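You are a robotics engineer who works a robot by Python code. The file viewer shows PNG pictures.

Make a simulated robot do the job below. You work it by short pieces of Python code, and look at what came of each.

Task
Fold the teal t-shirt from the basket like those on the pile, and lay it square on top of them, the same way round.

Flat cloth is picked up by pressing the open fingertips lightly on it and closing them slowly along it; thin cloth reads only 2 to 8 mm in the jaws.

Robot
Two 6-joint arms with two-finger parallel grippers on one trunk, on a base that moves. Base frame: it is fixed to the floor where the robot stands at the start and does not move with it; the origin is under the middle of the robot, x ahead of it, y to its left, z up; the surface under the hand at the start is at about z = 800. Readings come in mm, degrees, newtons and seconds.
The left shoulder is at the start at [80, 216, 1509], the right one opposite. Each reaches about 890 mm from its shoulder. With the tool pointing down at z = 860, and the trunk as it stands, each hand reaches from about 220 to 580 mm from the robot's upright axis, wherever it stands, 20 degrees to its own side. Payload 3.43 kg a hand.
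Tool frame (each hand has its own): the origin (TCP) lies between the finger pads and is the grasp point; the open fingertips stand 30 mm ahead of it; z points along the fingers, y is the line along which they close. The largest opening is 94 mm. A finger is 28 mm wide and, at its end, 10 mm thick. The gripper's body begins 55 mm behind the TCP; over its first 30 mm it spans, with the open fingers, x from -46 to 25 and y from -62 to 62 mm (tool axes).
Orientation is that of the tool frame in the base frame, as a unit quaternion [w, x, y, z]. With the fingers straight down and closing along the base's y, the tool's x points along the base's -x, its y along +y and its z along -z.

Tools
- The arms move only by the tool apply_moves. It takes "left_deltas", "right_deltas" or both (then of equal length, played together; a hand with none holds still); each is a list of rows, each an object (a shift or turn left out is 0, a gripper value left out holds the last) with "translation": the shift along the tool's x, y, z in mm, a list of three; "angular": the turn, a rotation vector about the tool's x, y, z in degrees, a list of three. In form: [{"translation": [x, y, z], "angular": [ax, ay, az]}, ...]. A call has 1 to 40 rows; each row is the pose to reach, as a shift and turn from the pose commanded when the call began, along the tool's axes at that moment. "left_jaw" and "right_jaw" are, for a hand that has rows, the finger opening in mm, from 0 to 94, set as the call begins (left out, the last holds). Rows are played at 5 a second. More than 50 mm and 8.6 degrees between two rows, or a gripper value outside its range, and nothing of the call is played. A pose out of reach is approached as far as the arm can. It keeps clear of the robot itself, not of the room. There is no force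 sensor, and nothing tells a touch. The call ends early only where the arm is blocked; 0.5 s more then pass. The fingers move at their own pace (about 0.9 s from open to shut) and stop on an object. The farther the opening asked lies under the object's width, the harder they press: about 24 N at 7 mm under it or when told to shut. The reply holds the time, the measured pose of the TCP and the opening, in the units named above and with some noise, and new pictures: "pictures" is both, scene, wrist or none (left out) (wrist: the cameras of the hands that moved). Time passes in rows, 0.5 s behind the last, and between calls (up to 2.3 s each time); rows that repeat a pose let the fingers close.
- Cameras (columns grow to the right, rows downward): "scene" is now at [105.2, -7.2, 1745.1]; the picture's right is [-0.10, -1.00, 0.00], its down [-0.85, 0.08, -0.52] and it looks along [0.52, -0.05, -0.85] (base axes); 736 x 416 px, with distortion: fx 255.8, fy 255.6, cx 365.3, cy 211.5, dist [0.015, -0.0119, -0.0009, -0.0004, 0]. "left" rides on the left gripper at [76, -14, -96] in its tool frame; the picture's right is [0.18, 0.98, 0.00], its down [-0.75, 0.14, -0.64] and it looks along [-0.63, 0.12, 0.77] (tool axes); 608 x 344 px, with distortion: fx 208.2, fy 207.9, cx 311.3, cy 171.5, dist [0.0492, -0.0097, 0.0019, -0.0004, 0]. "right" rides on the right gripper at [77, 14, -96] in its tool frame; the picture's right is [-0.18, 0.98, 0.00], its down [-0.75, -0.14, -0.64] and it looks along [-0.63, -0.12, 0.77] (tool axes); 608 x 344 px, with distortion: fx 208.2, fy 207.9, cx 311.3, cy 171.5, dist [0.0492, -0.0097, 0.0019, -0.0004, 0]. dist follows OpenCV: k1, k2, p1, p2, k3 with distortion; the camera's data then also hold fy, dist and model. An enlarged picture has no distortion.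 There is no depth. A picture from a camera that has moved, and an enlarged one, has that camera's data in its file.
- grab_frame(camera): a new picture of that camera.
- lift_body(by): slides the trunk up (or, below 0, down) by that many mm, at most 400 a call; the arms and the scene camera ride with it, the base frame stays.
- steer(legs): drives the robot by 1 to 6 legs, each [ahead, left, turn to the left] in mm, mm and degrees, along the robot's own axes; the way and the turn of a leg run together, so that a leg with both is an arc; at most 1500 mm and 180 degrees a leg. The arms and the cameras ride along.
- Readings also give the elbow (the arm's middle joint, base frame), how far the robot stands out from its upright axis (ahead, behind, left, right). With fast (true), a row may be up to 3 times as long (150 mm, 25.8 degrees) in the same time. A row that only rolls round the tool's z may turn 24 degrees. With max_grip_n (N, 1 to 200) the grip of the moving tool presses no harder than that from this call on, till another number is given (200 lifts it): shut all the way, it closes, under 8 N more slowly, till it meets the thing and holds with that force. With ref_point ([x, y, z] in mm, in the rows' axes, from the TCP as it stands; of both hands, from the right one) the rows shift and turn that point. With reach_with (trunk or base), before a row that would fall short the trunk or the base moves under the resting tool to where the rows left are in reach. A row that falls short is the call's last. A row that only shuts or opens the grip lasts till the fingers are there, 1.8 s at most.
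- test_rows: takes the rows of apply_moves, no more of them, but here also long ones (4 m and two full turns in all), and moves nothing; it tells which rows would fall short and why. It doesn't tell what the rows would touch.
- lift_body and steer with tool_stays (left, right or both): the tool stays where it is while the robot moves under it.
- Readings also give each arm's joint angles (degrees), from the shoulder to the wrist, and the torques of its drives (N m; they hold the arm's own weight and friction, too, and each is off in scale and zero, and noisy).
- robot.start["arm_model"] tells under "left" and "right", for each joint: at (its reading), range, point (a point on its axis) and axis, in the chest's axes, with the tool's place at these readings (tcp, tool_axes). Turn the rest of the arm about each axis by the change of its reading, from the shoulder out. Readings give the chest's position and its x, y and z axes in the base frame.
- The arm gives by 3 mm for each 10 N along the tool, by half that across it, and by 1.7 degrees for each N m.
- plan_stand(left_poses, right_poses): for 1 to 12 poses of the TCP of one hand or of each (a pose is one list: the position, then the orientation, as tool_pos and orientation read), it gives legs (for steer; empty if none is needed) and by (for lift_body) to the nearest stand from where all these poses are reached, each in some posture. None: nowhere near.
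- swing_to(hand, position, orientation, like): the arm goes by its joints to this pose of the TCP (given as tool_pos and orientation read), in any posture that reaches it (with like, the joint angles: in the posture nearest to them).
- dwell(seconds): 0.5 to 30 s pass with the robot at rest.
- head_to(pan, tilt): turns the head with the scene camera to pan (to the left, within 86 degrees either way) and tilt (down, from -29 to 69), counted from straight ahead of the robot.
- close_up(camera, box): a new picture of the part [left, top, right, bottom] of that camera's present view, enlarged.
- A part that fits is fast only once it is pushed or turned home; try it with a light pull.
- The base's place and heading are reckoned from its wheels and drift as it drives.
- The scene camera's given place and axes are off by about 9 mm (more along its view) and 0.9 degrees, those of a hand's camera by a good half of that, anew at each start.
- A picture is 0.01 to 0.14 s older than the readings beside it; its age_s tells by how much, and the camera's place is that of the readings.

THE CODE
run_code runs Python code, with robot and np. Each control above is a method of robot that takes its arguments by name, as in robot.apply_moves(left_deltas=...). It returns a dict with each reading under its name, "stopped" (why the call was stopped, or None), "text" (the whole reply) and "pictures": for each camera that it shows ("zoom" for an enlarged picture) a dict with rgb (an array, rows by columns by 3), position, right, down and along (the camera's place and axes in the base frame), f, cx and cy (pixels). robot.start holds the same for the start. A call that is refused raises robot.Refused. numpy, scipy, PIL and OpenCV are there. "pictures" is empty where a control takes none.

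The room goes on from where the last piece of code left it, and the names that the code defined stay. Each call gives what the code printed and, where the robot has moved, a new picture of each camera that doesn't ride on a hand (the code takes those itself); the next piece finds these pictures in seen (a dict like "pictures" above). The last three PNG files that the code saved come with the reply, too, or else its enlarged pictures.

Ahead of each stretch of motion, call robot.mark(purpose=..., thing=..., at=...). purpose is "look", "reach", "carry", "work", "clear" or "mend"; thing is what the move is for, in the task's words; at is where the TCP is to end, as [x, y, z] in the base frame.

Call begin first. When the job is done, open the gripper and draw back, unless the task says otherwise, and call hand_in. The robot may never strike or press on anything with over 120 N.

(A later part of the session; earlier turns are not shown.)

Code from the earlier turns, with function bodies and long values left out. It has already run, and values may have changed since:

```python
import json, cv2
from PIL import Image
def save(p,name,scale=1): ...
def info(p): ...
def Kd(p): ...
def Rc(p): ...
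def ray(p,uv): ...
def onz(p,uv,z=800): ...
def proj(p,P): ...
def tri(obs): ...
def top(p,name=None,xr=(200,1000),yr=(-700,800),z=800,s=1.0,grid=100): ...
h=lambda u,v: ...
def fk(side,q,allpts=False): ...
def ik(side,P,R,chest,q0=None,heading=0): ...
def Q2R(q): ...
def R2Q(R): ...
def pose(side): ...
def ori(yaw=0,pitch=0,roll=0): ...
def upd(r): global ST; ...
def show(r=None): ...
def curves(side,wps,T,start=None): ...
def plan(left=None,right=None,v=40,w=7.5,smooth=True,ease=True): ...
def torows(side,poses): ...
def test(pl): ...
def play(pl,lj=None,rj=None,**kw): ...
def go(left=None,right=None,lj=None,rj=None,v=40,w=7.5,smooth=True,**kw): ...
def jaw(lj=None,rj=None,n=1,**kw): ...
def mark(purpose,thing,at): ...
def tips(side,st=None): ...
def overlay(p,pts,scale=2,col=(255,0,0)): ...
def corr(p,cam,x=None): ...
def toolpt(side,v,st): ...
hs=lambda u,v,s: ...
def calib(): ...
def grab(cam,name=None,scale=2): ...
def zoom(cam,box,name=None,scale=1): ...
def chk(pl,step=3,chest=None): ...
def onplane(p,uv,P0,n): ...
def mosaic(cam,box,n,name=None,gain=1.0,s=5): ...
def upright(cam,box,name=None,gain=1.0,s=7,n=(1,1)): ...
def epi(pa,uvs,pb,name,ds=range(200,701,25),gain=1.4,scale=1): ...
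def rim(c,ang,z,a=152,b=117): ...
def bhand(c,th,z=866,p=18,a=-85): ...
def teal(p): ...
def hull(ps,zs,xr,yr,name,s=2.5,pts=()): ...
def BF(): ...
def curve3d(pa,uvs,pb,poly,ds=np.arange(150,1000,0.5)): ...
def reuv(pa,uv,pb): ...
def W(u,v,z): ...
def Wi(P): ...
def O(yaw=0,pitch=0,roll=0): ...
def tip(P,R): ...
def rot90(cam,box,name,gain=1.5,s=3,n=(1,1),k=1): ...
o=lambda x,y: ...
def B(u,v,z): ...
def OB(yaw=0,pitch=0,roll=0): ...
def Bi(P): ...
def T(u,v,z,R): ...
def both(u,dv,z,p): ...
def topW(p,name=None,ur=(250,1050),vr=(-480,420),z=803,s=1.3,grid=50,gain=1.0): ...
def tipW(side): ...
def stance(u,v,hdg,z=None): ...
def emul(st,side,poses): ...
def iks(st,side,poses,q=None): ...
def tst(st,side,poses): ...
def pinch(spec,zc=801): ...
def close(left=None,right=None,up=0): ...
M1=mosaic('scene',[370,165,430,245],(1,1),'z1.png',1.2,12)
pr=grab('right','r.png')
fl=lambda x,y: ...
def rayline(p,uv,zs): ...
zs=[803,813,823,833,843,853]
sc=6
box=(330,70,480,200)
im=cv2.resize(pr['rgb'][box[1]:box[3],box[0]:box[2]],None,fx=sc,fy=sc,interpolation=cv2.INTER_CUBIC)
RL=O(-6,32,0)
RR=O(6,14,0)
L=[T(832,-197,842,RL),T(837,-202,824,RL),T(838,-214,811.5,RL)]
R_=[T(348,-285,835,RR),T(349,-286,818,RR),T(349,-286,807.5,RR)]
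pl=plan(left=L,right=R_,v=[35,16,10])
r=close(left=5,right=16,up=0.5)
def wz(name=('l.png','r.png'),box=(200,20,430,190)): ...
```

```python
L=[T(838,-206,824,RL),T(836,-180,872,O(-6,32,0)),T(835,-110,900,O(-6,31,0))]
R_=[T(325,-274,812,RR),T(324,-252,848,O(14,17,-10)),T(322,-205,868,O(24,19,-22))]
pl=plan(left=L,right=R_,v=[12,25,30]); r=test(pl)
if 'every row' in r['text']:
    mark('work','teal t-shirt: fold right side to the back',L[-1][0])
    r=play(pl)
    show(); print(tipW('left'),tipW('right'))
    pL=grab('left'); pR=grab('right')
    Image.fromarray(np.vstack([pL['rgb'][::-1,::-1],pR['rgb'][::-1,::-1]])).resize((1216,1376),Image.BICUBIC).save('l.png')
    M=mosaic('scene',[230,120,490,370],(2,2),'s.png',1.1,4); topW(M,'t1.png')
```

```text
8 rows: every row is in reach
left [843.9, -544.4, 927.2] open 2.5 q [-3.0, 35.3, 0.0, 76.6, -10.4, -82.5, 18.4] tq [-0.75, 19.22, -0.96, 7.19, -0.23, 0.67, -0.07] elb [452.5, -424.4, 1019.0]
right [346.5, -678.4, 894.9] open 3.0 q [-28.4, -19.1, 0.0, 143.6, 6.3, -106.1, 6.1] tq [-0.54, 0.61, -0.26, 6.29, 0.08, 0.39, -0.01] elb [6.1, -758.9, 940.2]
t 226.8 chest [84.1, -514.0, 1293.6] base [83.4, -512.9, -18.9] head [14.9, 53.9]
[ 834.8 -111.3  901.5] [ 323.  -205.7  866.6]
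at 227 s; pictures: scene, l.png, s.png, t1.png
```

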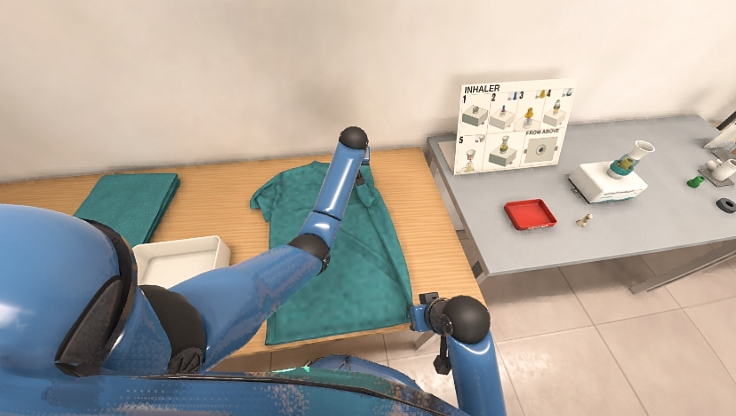

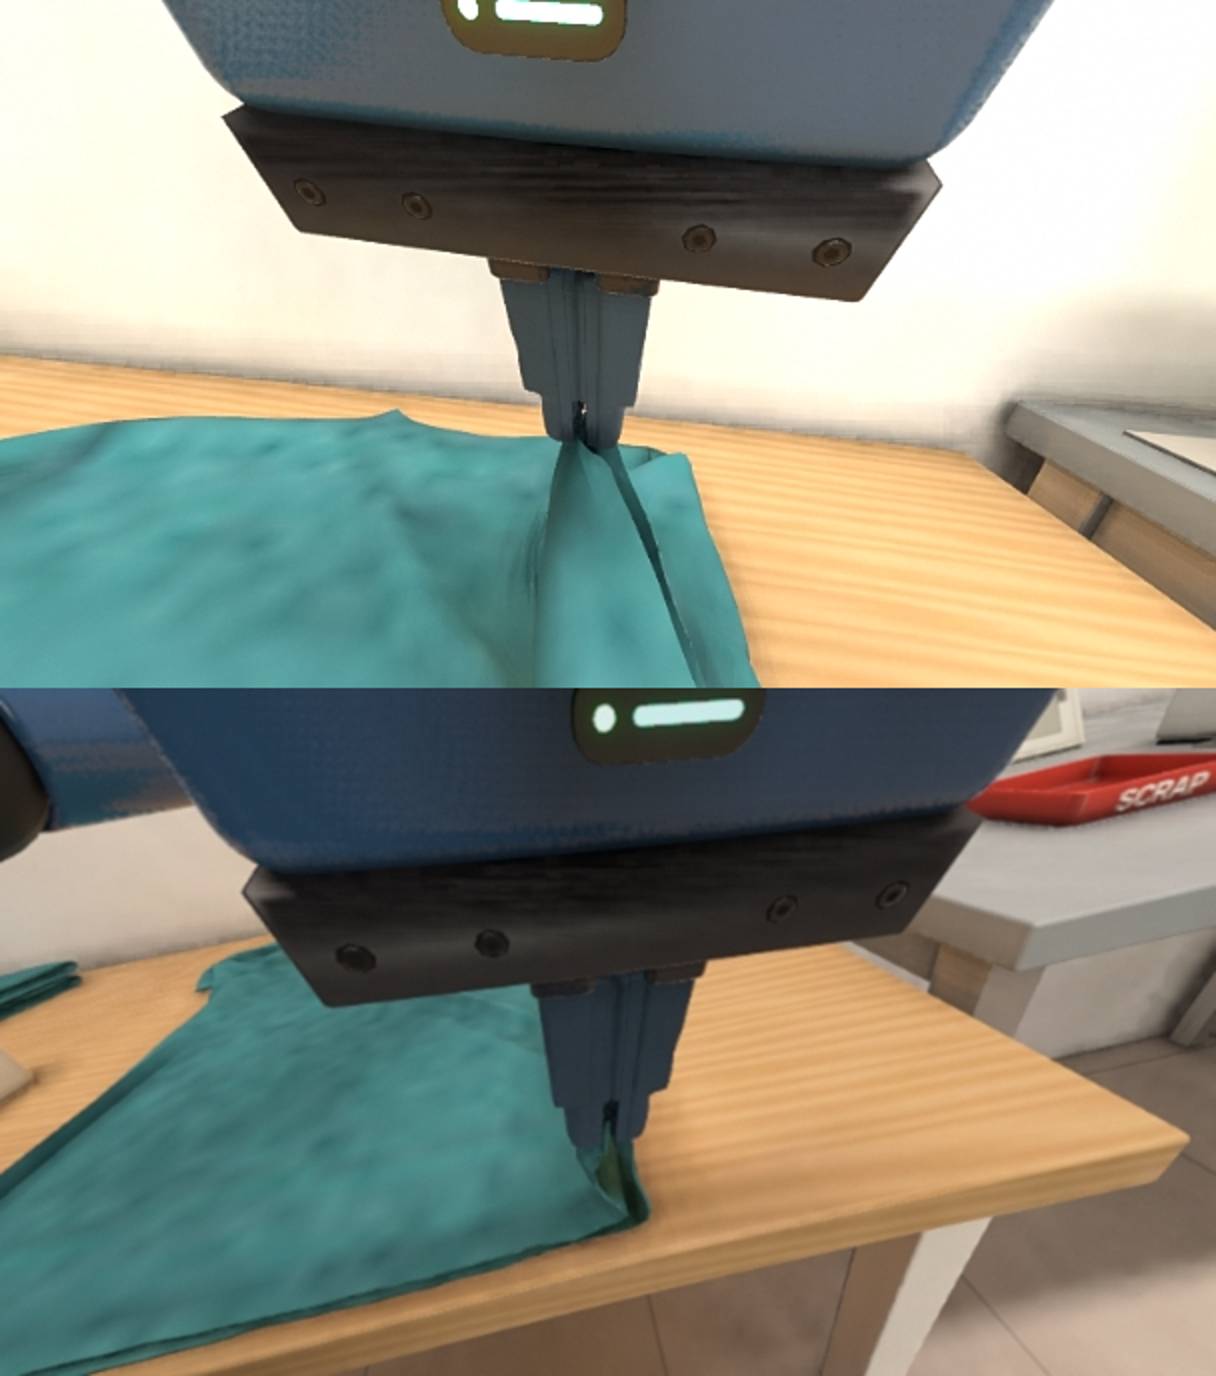

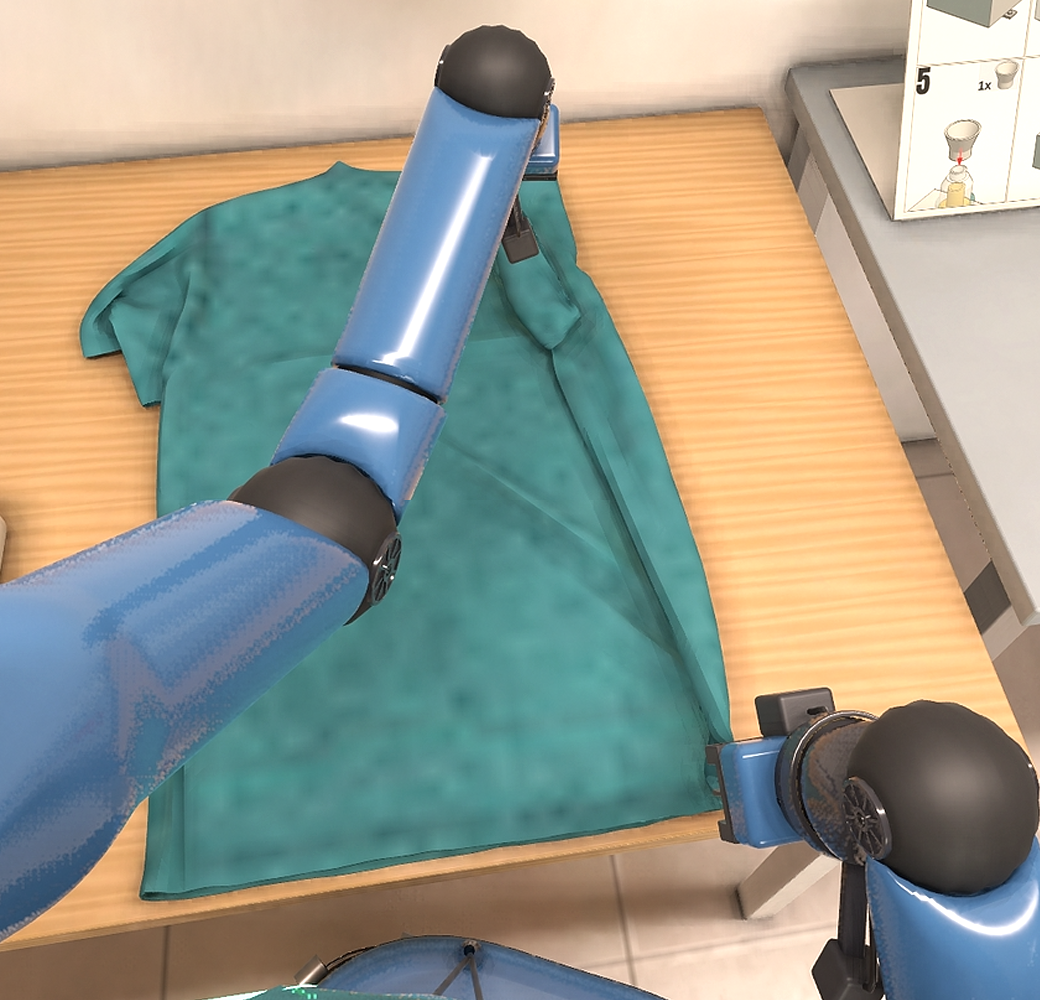

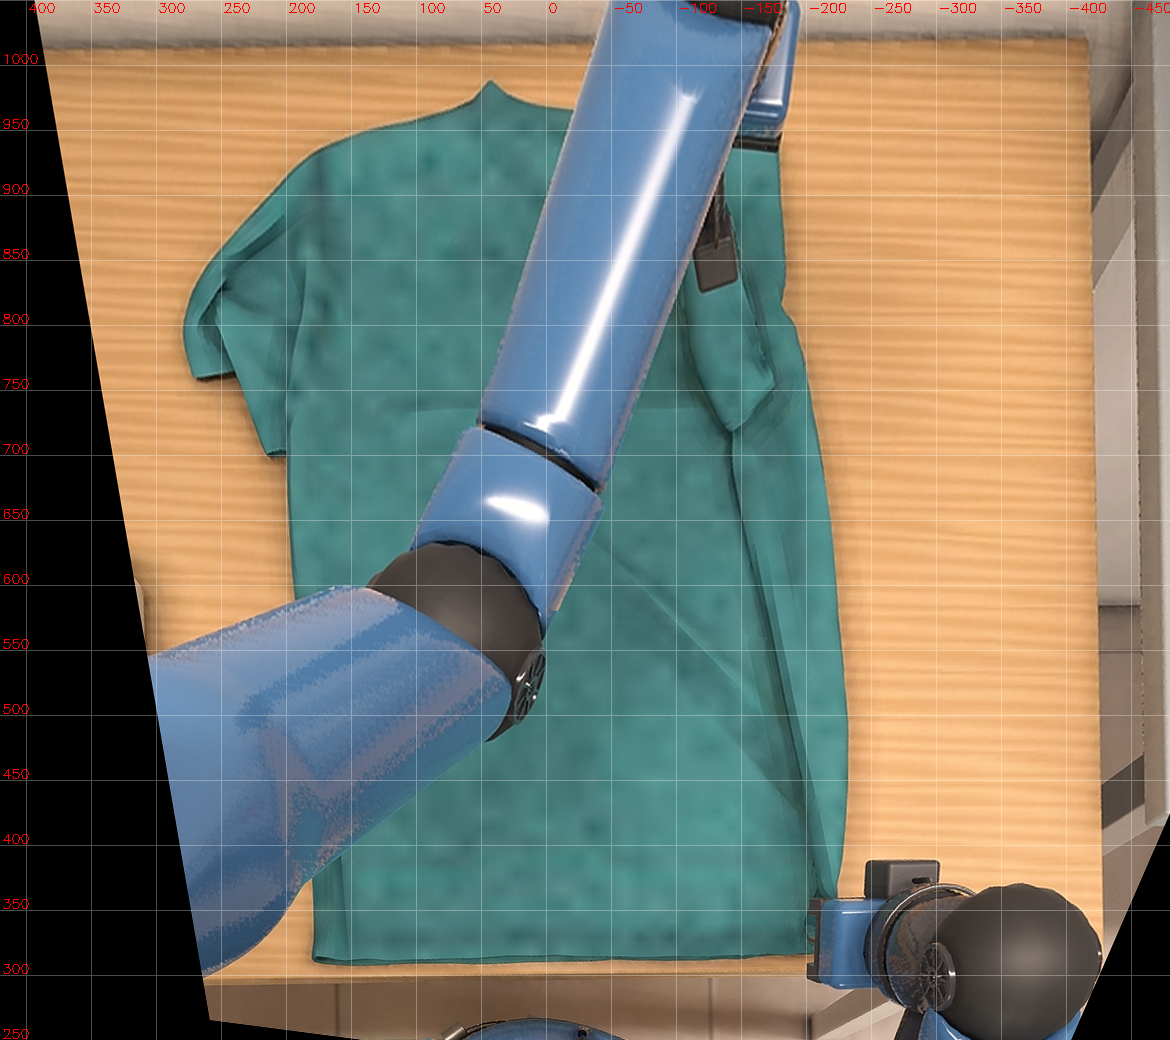

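```python
L=[T(835,-55,893,O(-4,30,0)),T(835,0,868,O(-4,28,0)),T(835,38,832,O(-4,26,0))]
R_=[T(322,-178,862,O(28,19,-26)),T(321,-153,845,O(30,18,-28)),T(321,-138,822,O(30,15,-28))]
pl=plan(left=L,right=R_,v=30); r=test(pl)
def views(n1='l.png',box=[230,120,490,370]):
    global pL,pR,M
    pL=grab('left'); pR=grab('right')
    Image.fromarray(np.vstack([pL['rgb'][::-1,::-1],pR['rgb'][::-1,::-1]])).resize((1216,1376),Image.BICUBIC).save(n1)
    M=mosaic('scene',box,(2,2),None,1.1,4); topW(M,'t1.png')
if 'every row' in r['text']:
    mark('work','teal t-shirt: fold right side to the back',L[-1][0])
    r=play(pl)
    show(); print(tipW('left'),tipW('right'))
    views()
```

```text
7 rows: every row is in reach
left [836.2, -392.7, 858.2] open 2.5 q [12.7, 28.2, 0.0, 77.4, -2.3, -79.7, 5.8] tq [-0.61, 17.32, -0.89, 7.69, -0.11, 0.51, -0.08] elb [428.8, -356.4, 990.9]
right [340.4, -610.6, 851.9] open 3.0 q [-45.5, -16.7, 0.0, 134.1, 1.9, -102.3, 21.6] tq [-0.06, 2.11, -0.02, 6.76, 0.12, 0.39, 0.03] elb [27.9, -774.0, 937.5]
t 228.9 chest [84.0, -514.0, 1293.6] base [83.4, -512.9, -18.9] head [14.9, 53.9]
[835.1  40.9 831.2] [ 319.3 -137.8  823. ]
at 229 s; pictures: scene, l.png, t1.png
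```

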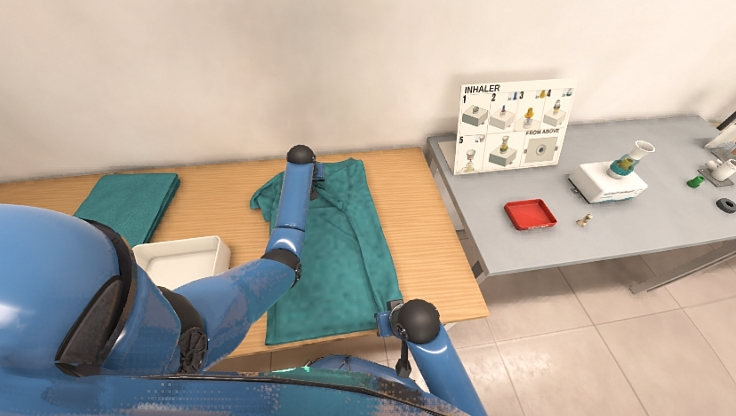

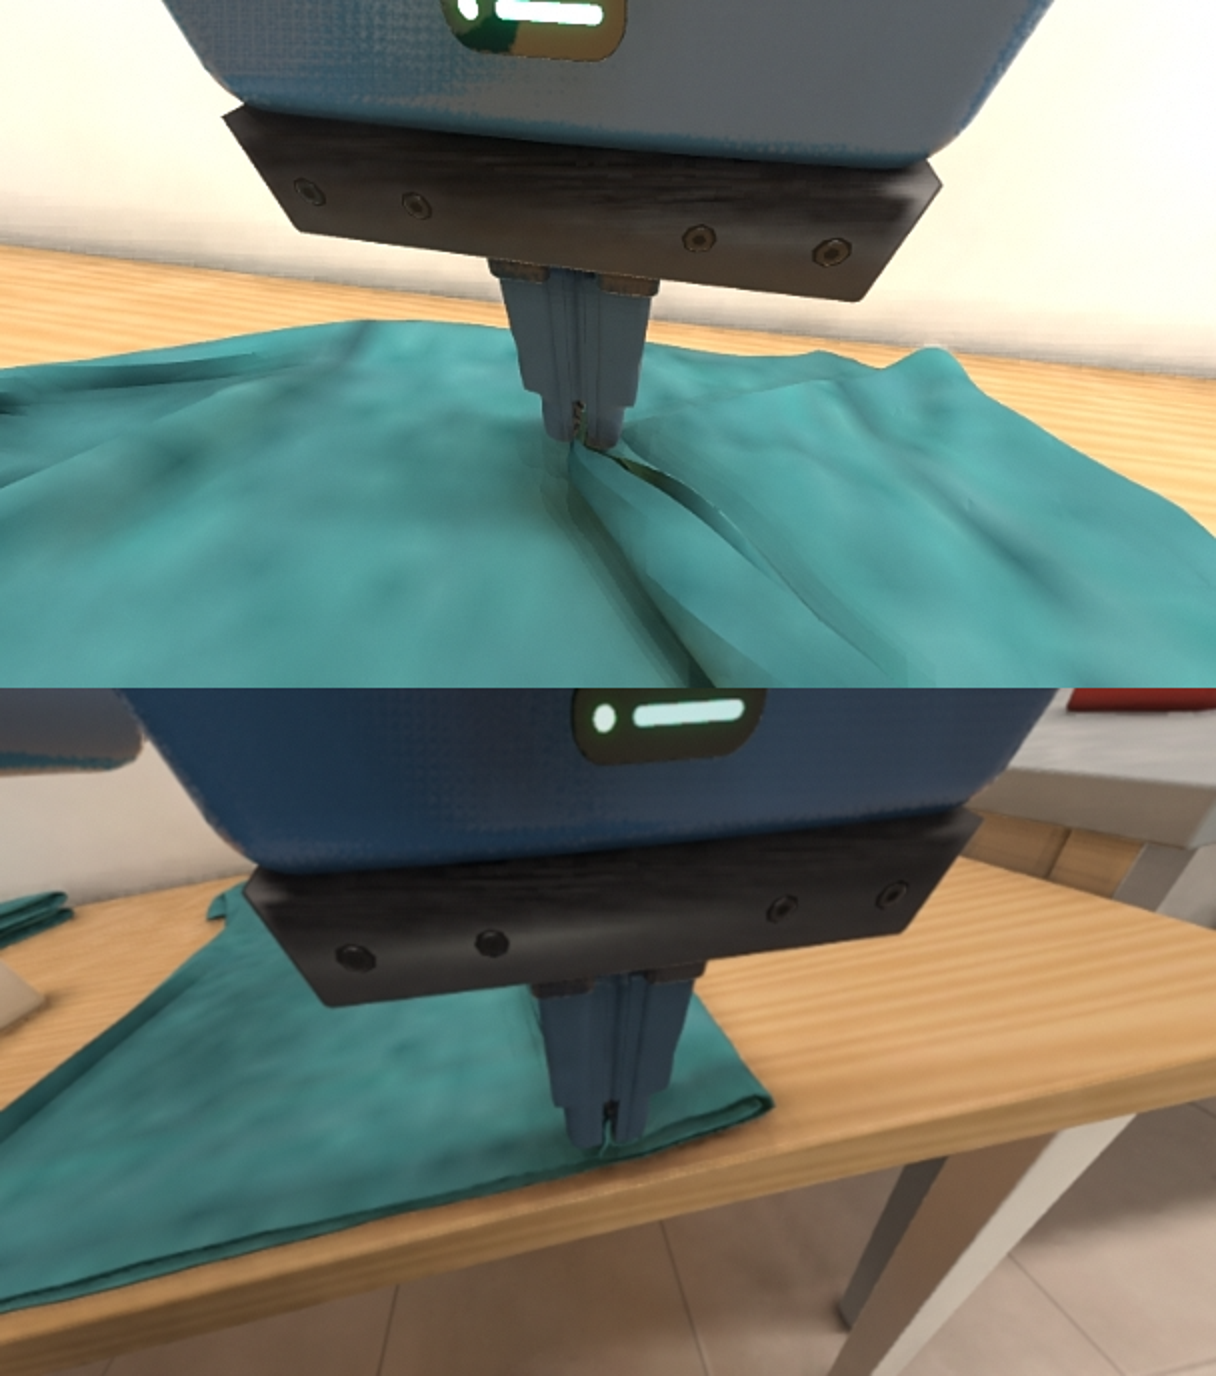

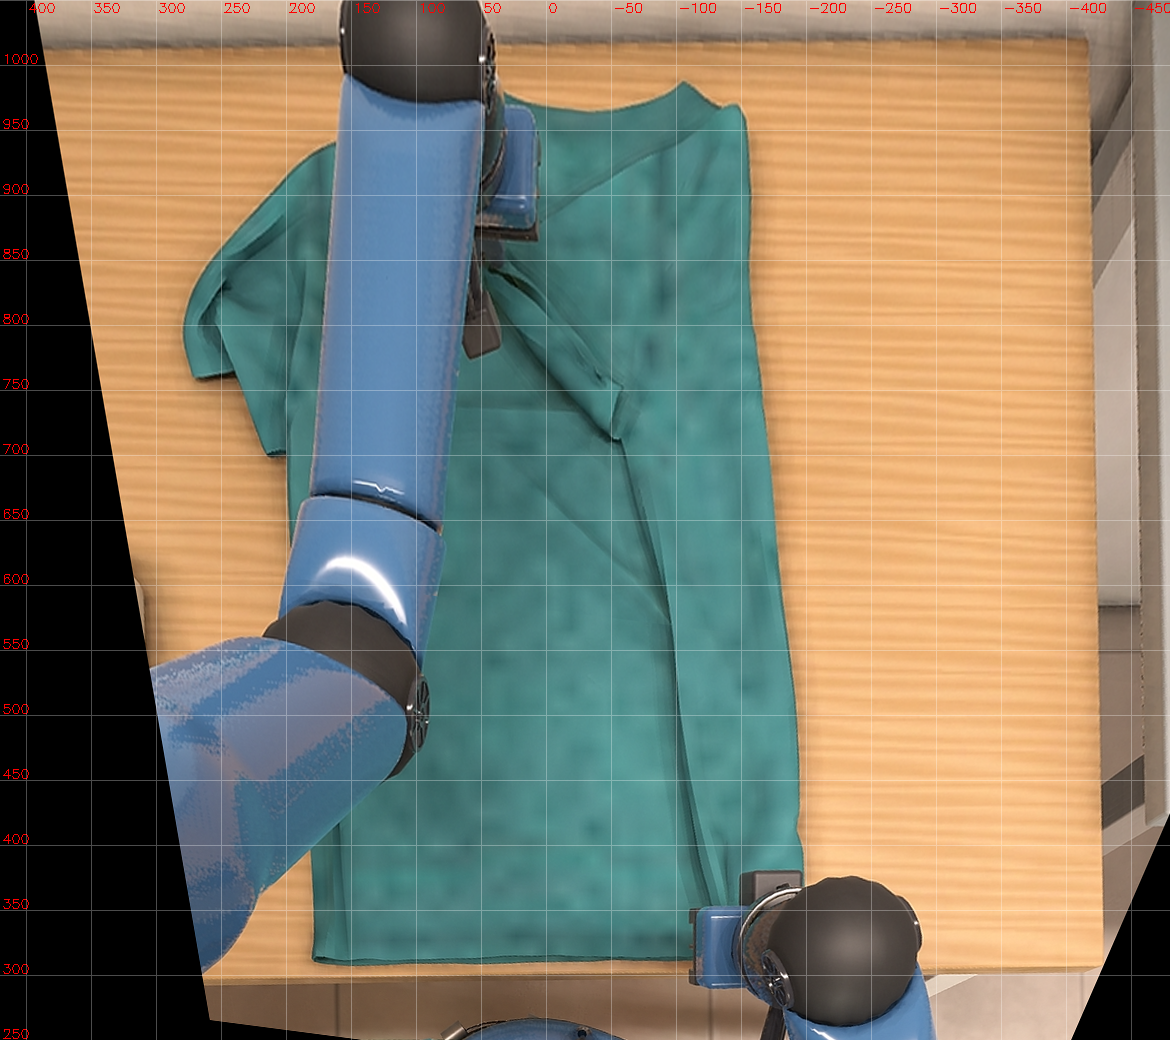

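```python
L=[T(836,28,824,O(-4,26,0)),T(838,12,820,O(-4,26,0))]
R_=[T(320,-137,819,O(30,15,-28)),T(320,-136,816,O(30,15,-28))]
pl=plan(left=L,right=R_,v=12)
mark('work','teal t-shirt: fold right side to the back',L[-1][0])
r=play(pl)
show(); print(tipW('left'),tipW('right'))
views()
```

```text
left [841.8, -424.5, 847.2] open 2.5 q [9.2, 29.7, 0.0, 73.0, -4.6, -77.1, 9.8] tq [-0.22, 16.98, -0.99, 7.81, 0.03, 0.62, -0.15] elb [437.8, -371.7, 1000.4]
right [341.0, -608.7, 846.4] open 3.1 q [-45.7, -16.4, 0.0, 132.8, 2.1, -101.7, 21.8] tq [-0.57, 1.62, -0.07, 6.68, 0.05, 0.26, -0.02] elb [30.6, -773.3, 934.9]
t 230.4 chest [84.0, -513.8, 1293.6] base [83.4, -512.9, -18.9] head [14.9, 53.9]
[838.5   9.1 820.2] [ 319.8 -135.8  817.4]
at 231 s; pictures: scene, l.png, t1.png
```

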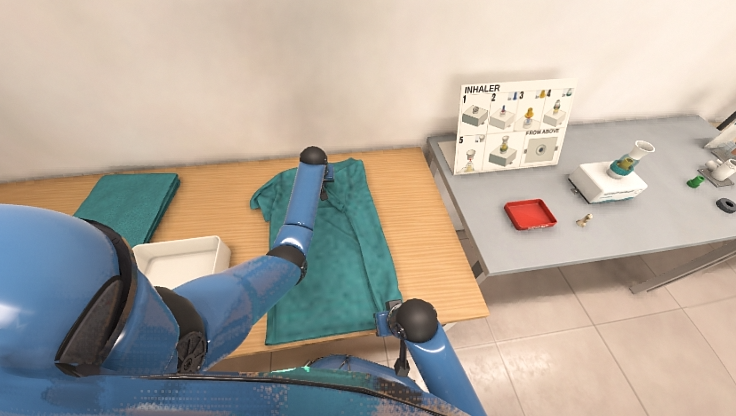

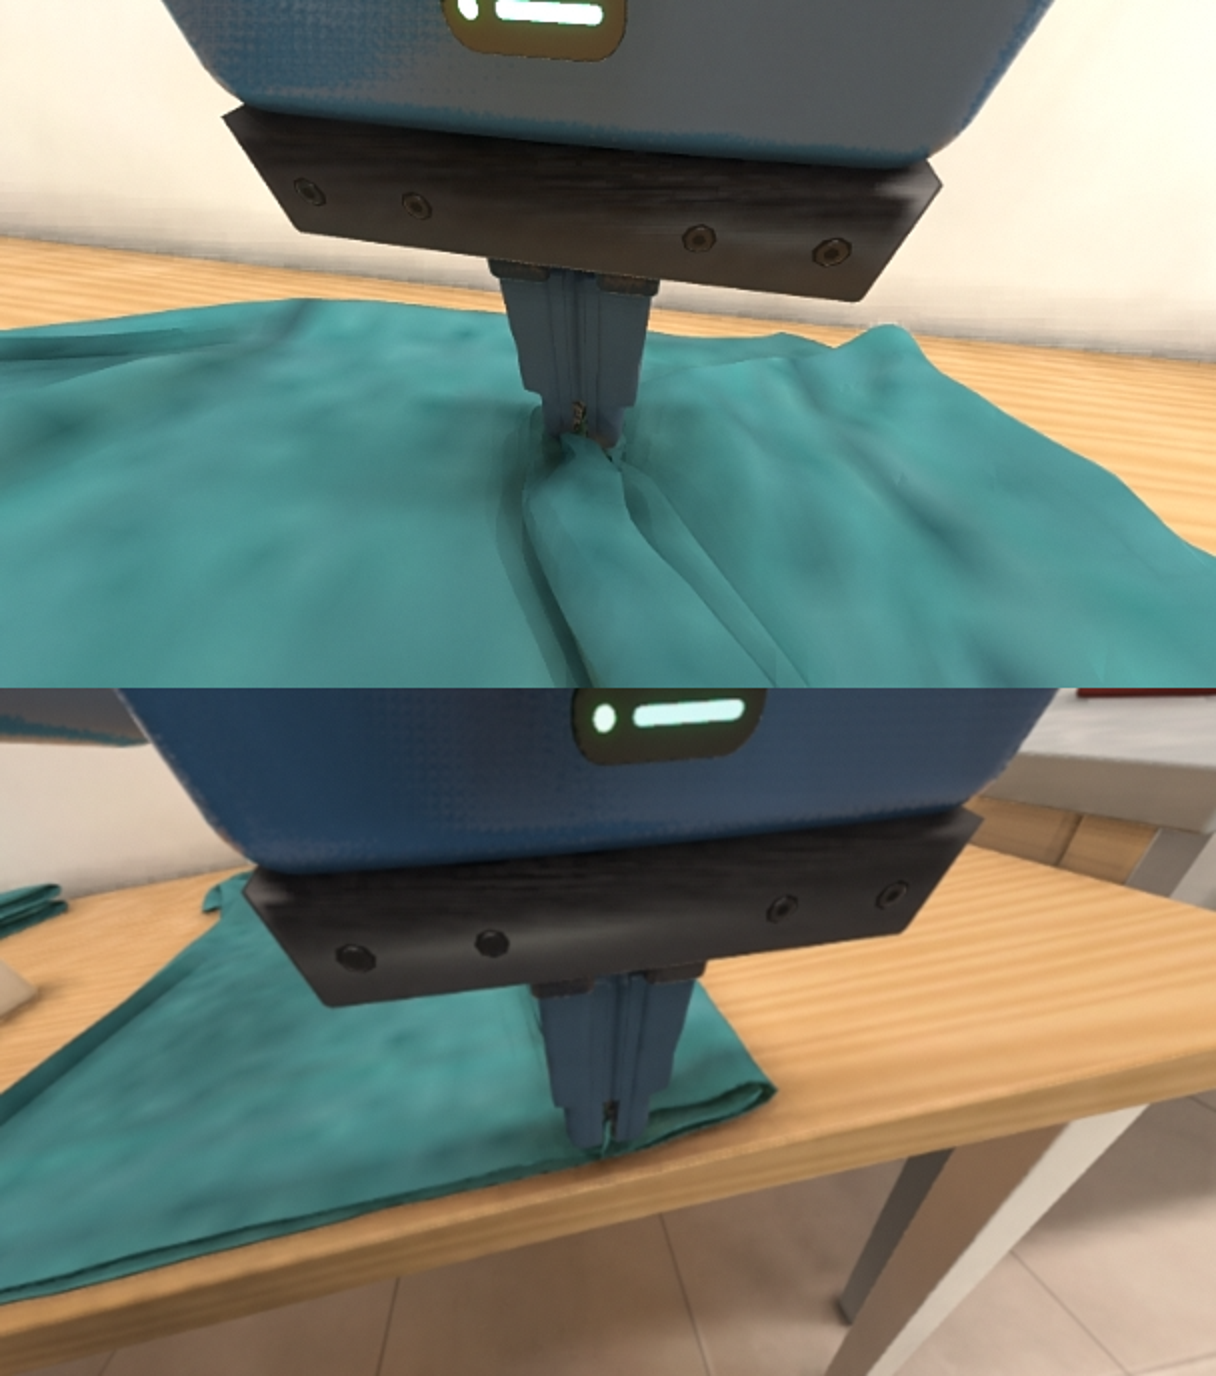

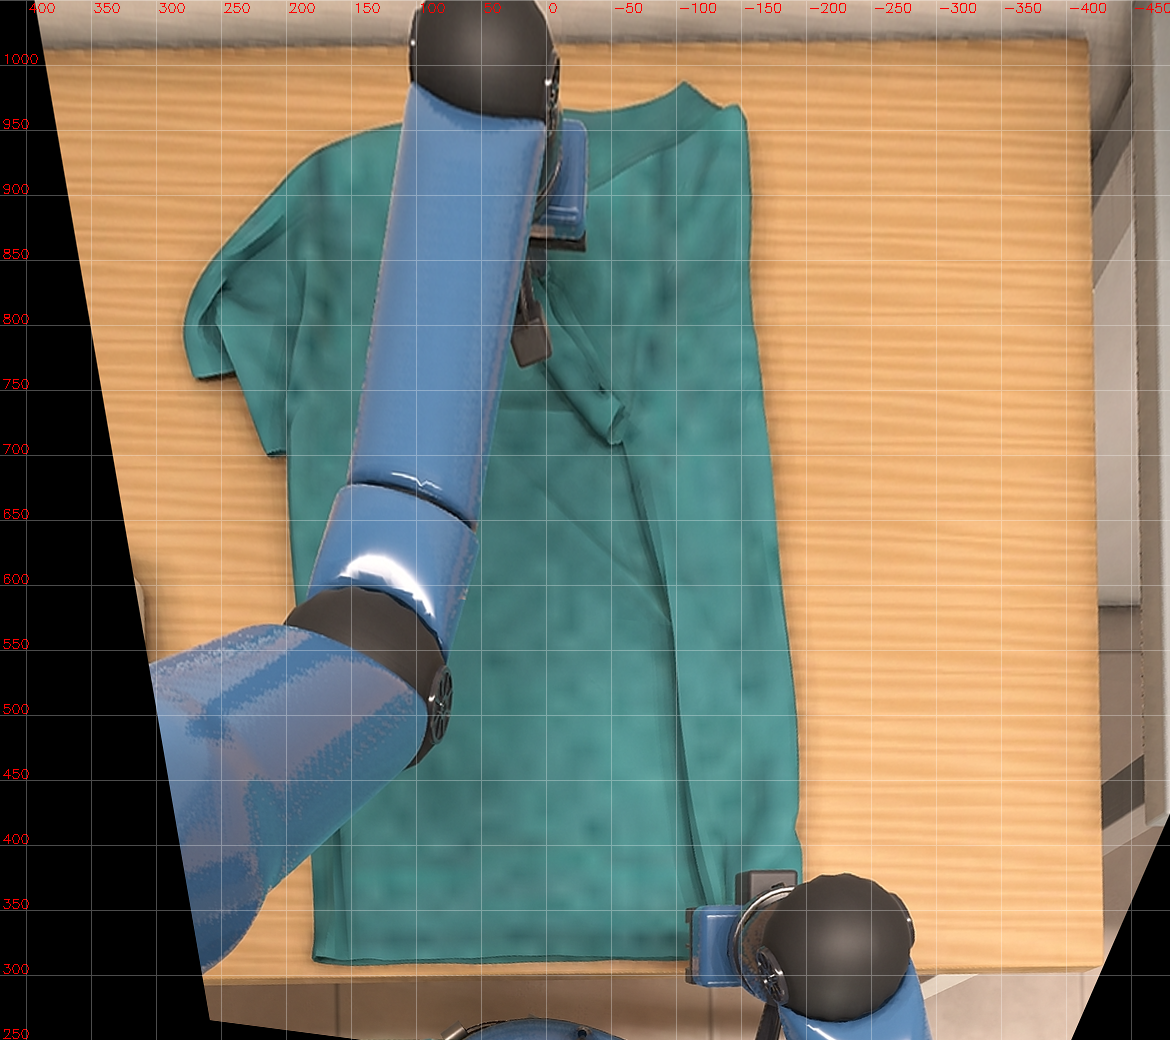

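```python
L=[T(837,0,870,O(-4,28,0)),T(836,-50,935,O(-5,30,0)),T(836,-120,972,O(-8,32,0)),T(836,-178,972,O(-10,33,0))]
pl=plan(left=L,v=38); r=test(pl)
if 'every row' in r['text']:
    mark('mend','teal t-shirt: re-lay right flap',L[-1][0])
    r=play(pl)
    show(); print(tipW('left'),tipW('right'))
    views()
```

```text
9 rows: every row is in reach
left [847.5, -609.5, 996.0] open 2.5 q [-8.2, 42.5, 0.0, 75.5, -10.9, -86.6, 18.4] tq [-0.49, 19.81, -0.87, 7.67, -0.08, 0.74, -0.15] elb [469.0, -462.0, 1051.7]
right [340.8, -608.7, 846.4] open 3.1 q [-45.7, -16.4, 0.0, 132.8, 2.1, -101.7, 21.8] tq [-1.09, 1.96, 0.1, 6.25, 0.04, 0.37, 0.05] elb [30.6, -773.3, 934.9]
t 232.9 chest [83.9, -513.9, 1293.6] base [83.4, -512.9, -18.9] head [14.9, 53.9]
[ 834.6 -178.2  970.9] [ 319.6 -135.8  817.4]
at 233 s; pictures: scene, l.png, t1.png
```

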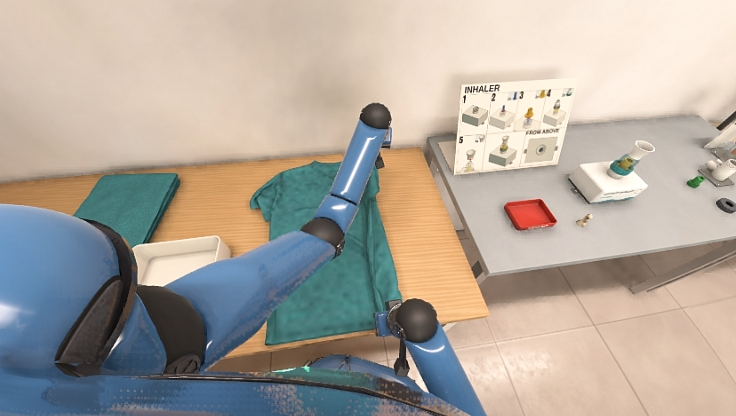

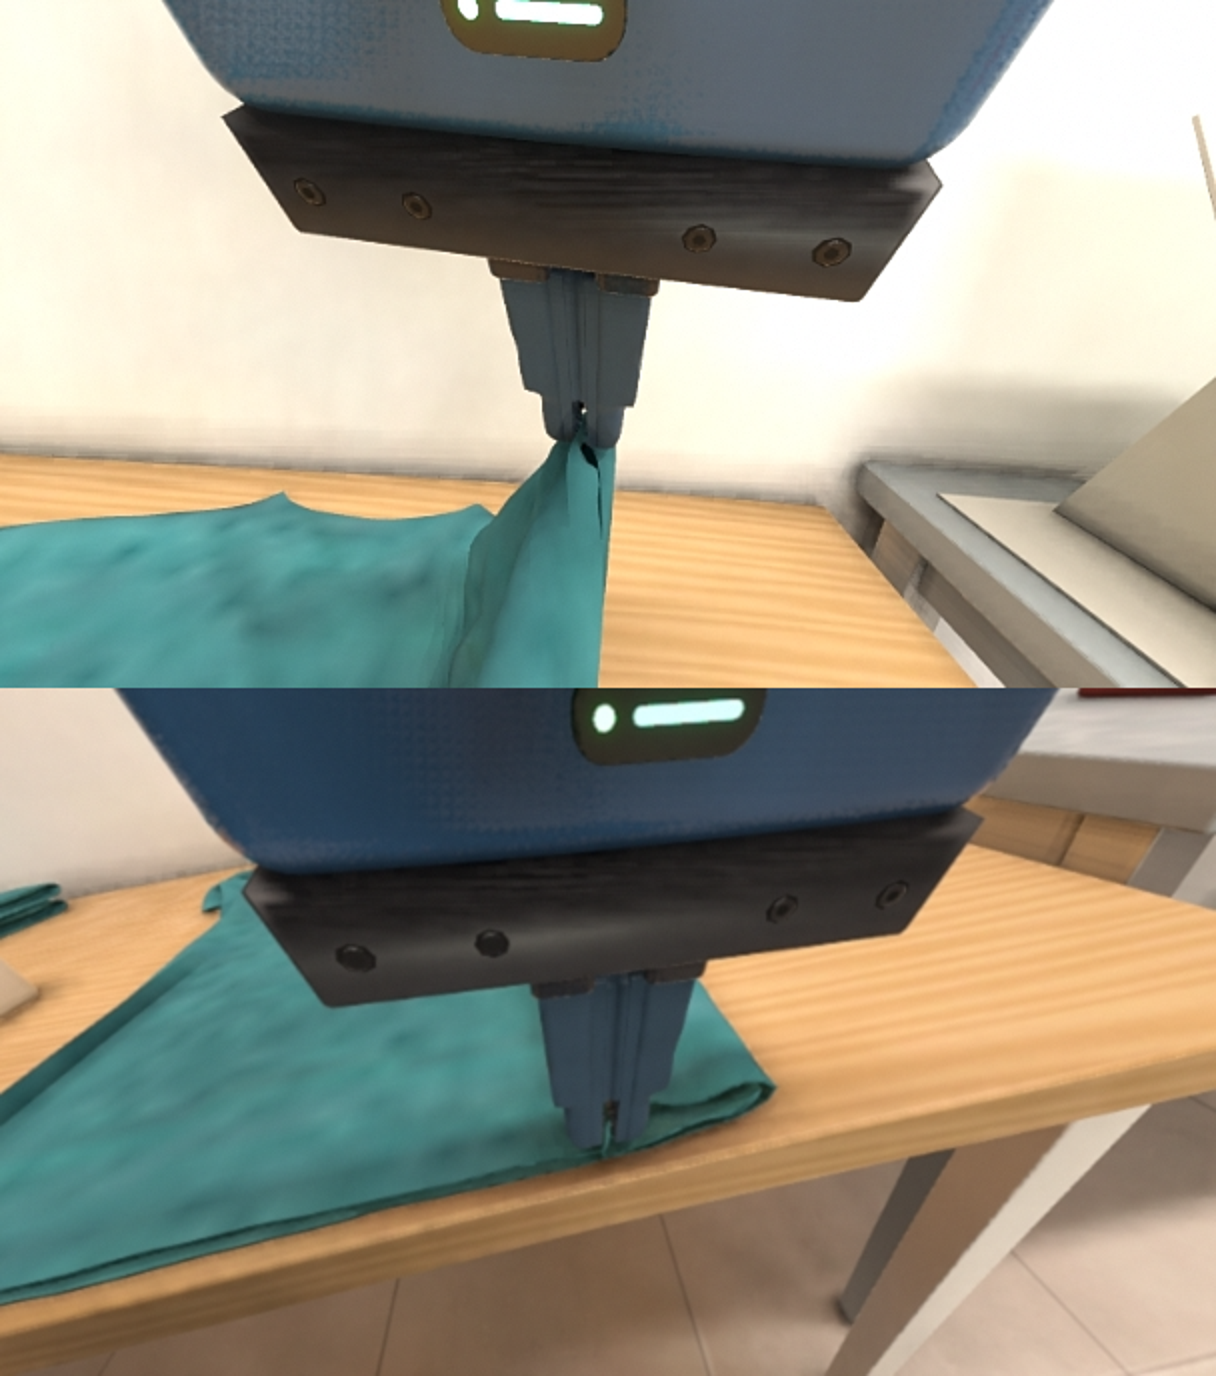

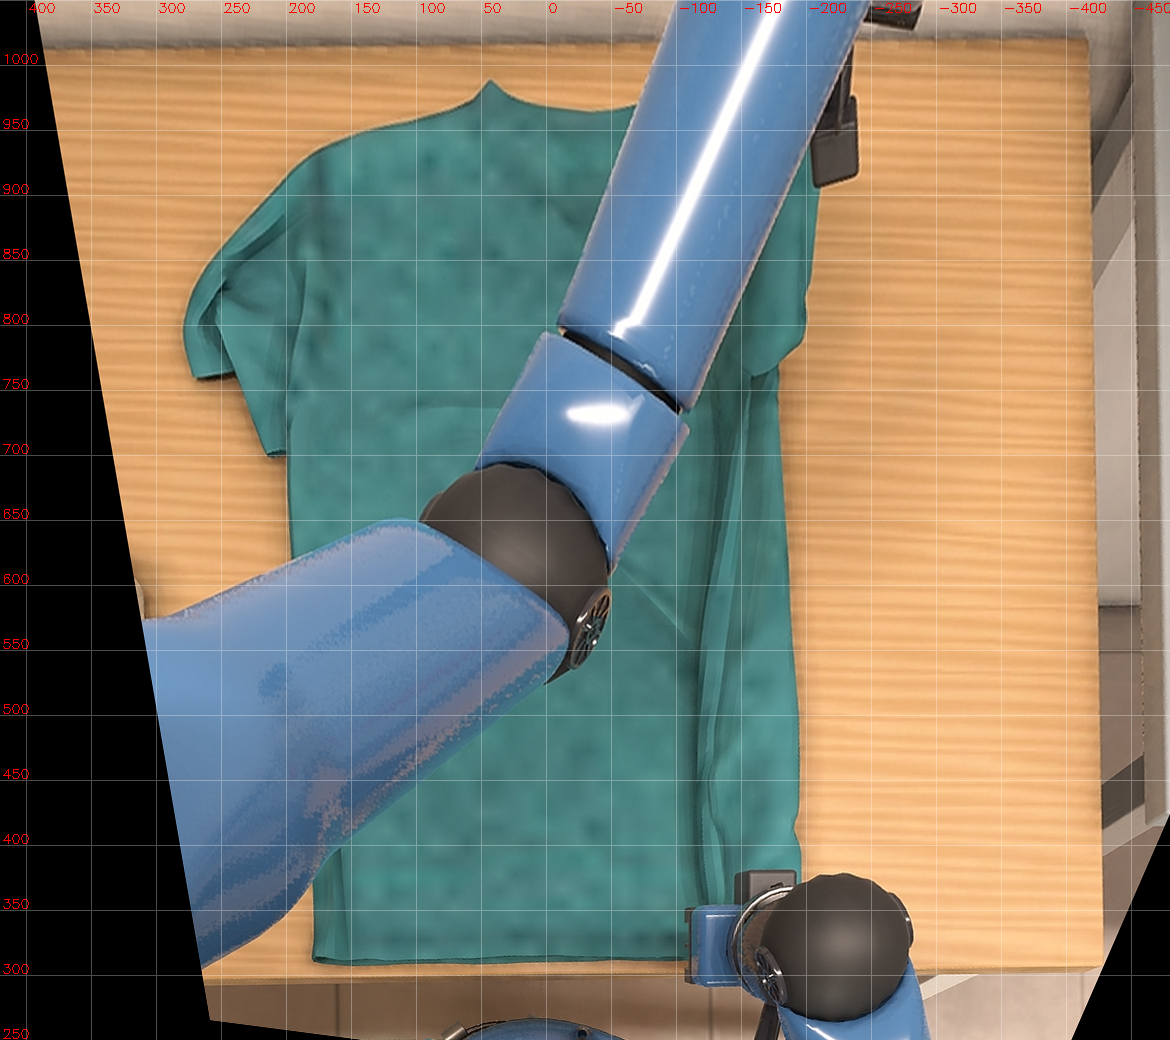

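```python
L=[T(836,-115,964,O(-8,31,-6)),T(837,-55,930,O(-6,29,-14)),T(839,-10,880,O(-4,27,-22)),T(841,10,828,O(-4,25,-28))]
pl=plan(left=L,v=34); r=test(pl)
if 'every row' in r['text']:
    mark('work','teal t-shirt: fold right side to the back',L[-1][0])
    r=play(pl)
    show(); print(tipW('left'),tipW('right'))
    views()
```

```text
9 rows: every row is in reach
left [846.6, -421.5, 858.7] open 2.5 q [9.6, 31.3, 0.0, 72.5, -4.1, -79.2, -18.8] tq [-0.71, 18.28, -0.91, 7.64, -0.11, 0.43, -0.11] elb [447.2, -369.5, 1007.3]
right [343.2, -606.9, 844.3] open 3.1 q [-45.8, -16.3, 0.0, 132.7, 2.1, -101.6, 21.9] tq [-0.08, 1.69, 0.05, 6.75, 0.07, 0.28, -0.04] elb [30.8, -776.7, 935.5]
t 236.1 chest [84.1, -513.8, 1293.6] base [83.4, -512.9, -18.9] head [14.9, 53.9]
[843.1  11.8 831.5] [ 322.1 -134.2  815.3]
at 236 s; pictures: scene, l.png, t1.png
```

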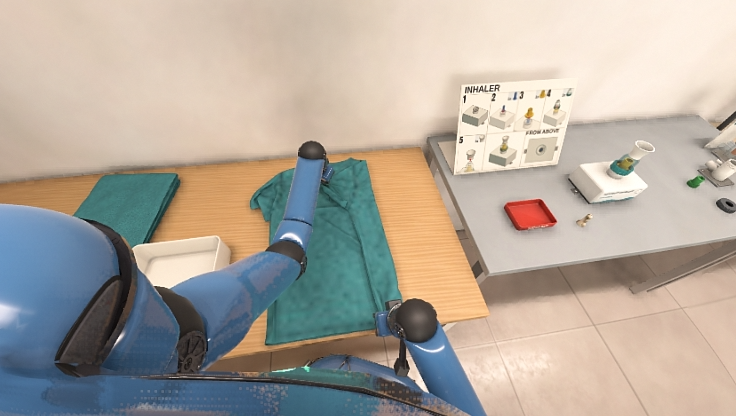

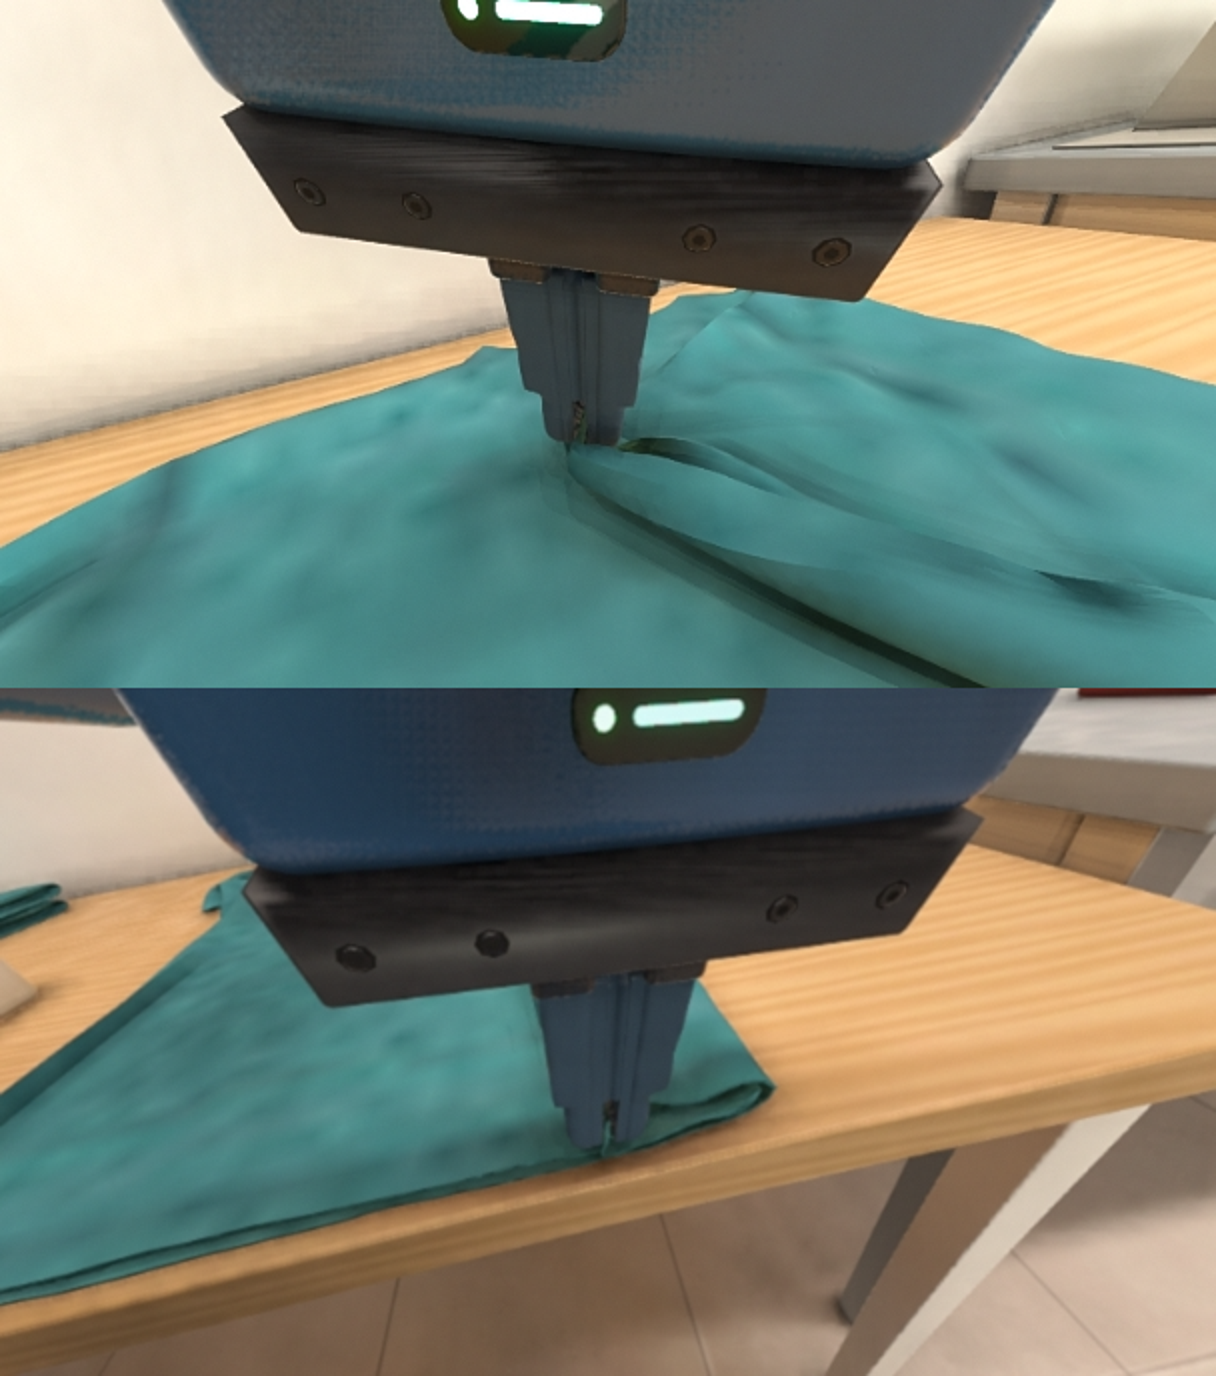

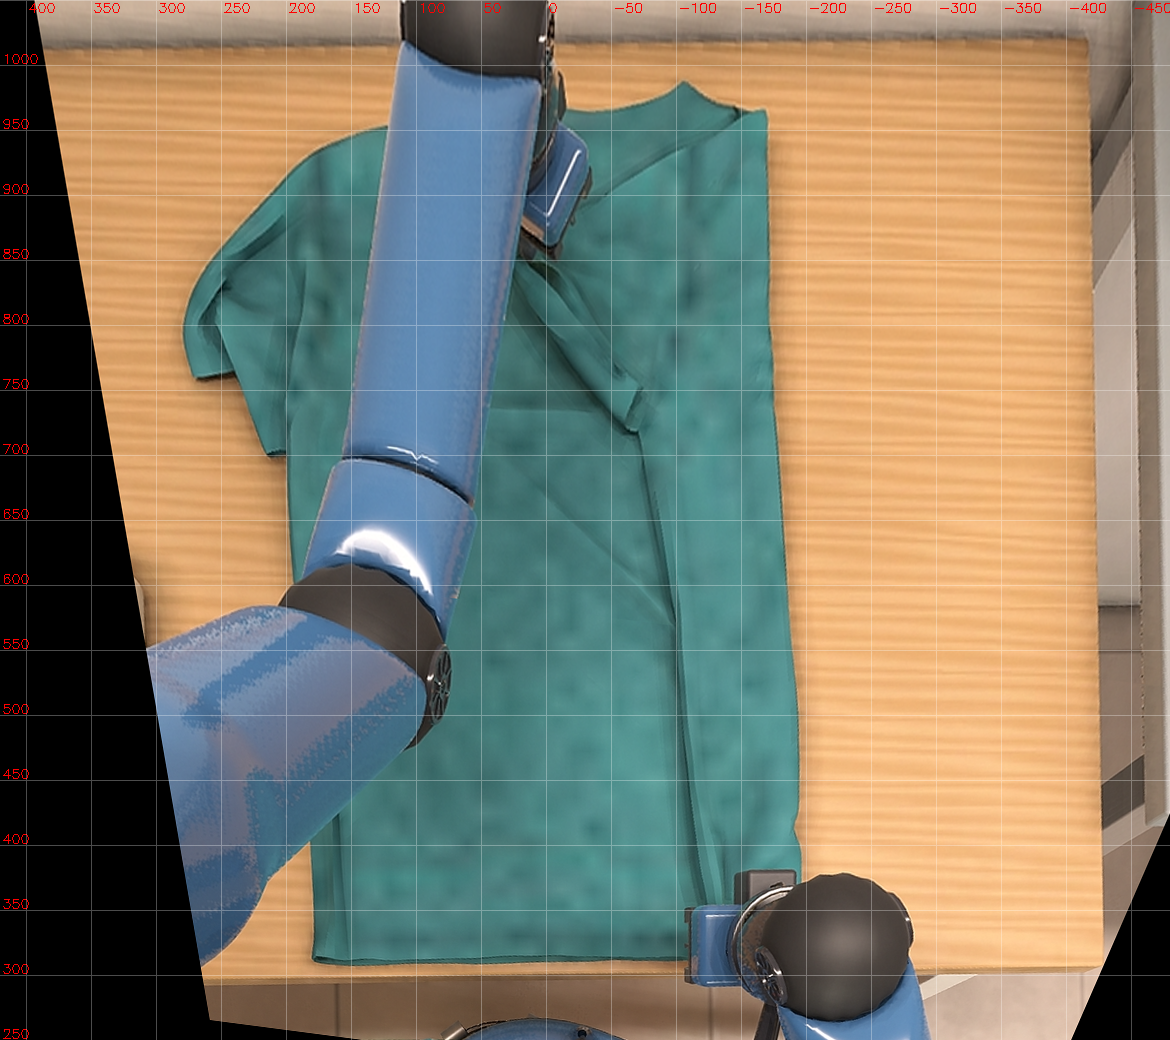

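```python
RLn=O(-4,25,-28); RRn=O(30,15,-28)
mark('clear','teal t-shirt: right flap',T(835,25,885,RLn)[0])
rows={'left':[T(842,12,824,RLn)]*3+[T(841,14,830,RLn),T(839,17,850,RLn),T(836,20,872,O(-4,26,-24)),T(833,22,890,O(-4,27,-20))],
      'right':[T(320,-135,816,RRn)]*3+[T(320,-134,822,RRn),T(321,-133,840,O(30,17,-28)),T(323,-133,860,O(30,20,-28)),T(325,-133,875,O(30,22,-28))]}
r=play(rows,lj=30,rj=30)
show(); print(tipW('left'),tipW('right'))
views()
```

```text
left [833.1, -414.1, 915.6] open 29.5 q [10.2, 29.9, 0.0, 84.8, -4.0, -87.9, -12.2] tq [-0.52, 17.64, -0.83, 7.19, -0.1, 0.61, -0.13] elb [440.2, -368.3, 999.7]
right [340.8, -608.1, 903.4] open 29.9 q [-45.3, -16.7, 0.0, 143.0, 2.8, -104.6, 21.9] tq [-0.77, 1.66, -0.18, 6.23, -0.04, 0.5, 0.0] elb [25.2, -775.3, 935.3]
t 238.0 chest [83.9, -513.8, 1293.6] base [83.4, -512.9, -18.9] head [14.9, 53.9]
[831.   19.9 888.9] [ 322.8 -133.7  875.5]
at 238 s; pictures: scene, l.png, t1.png
```

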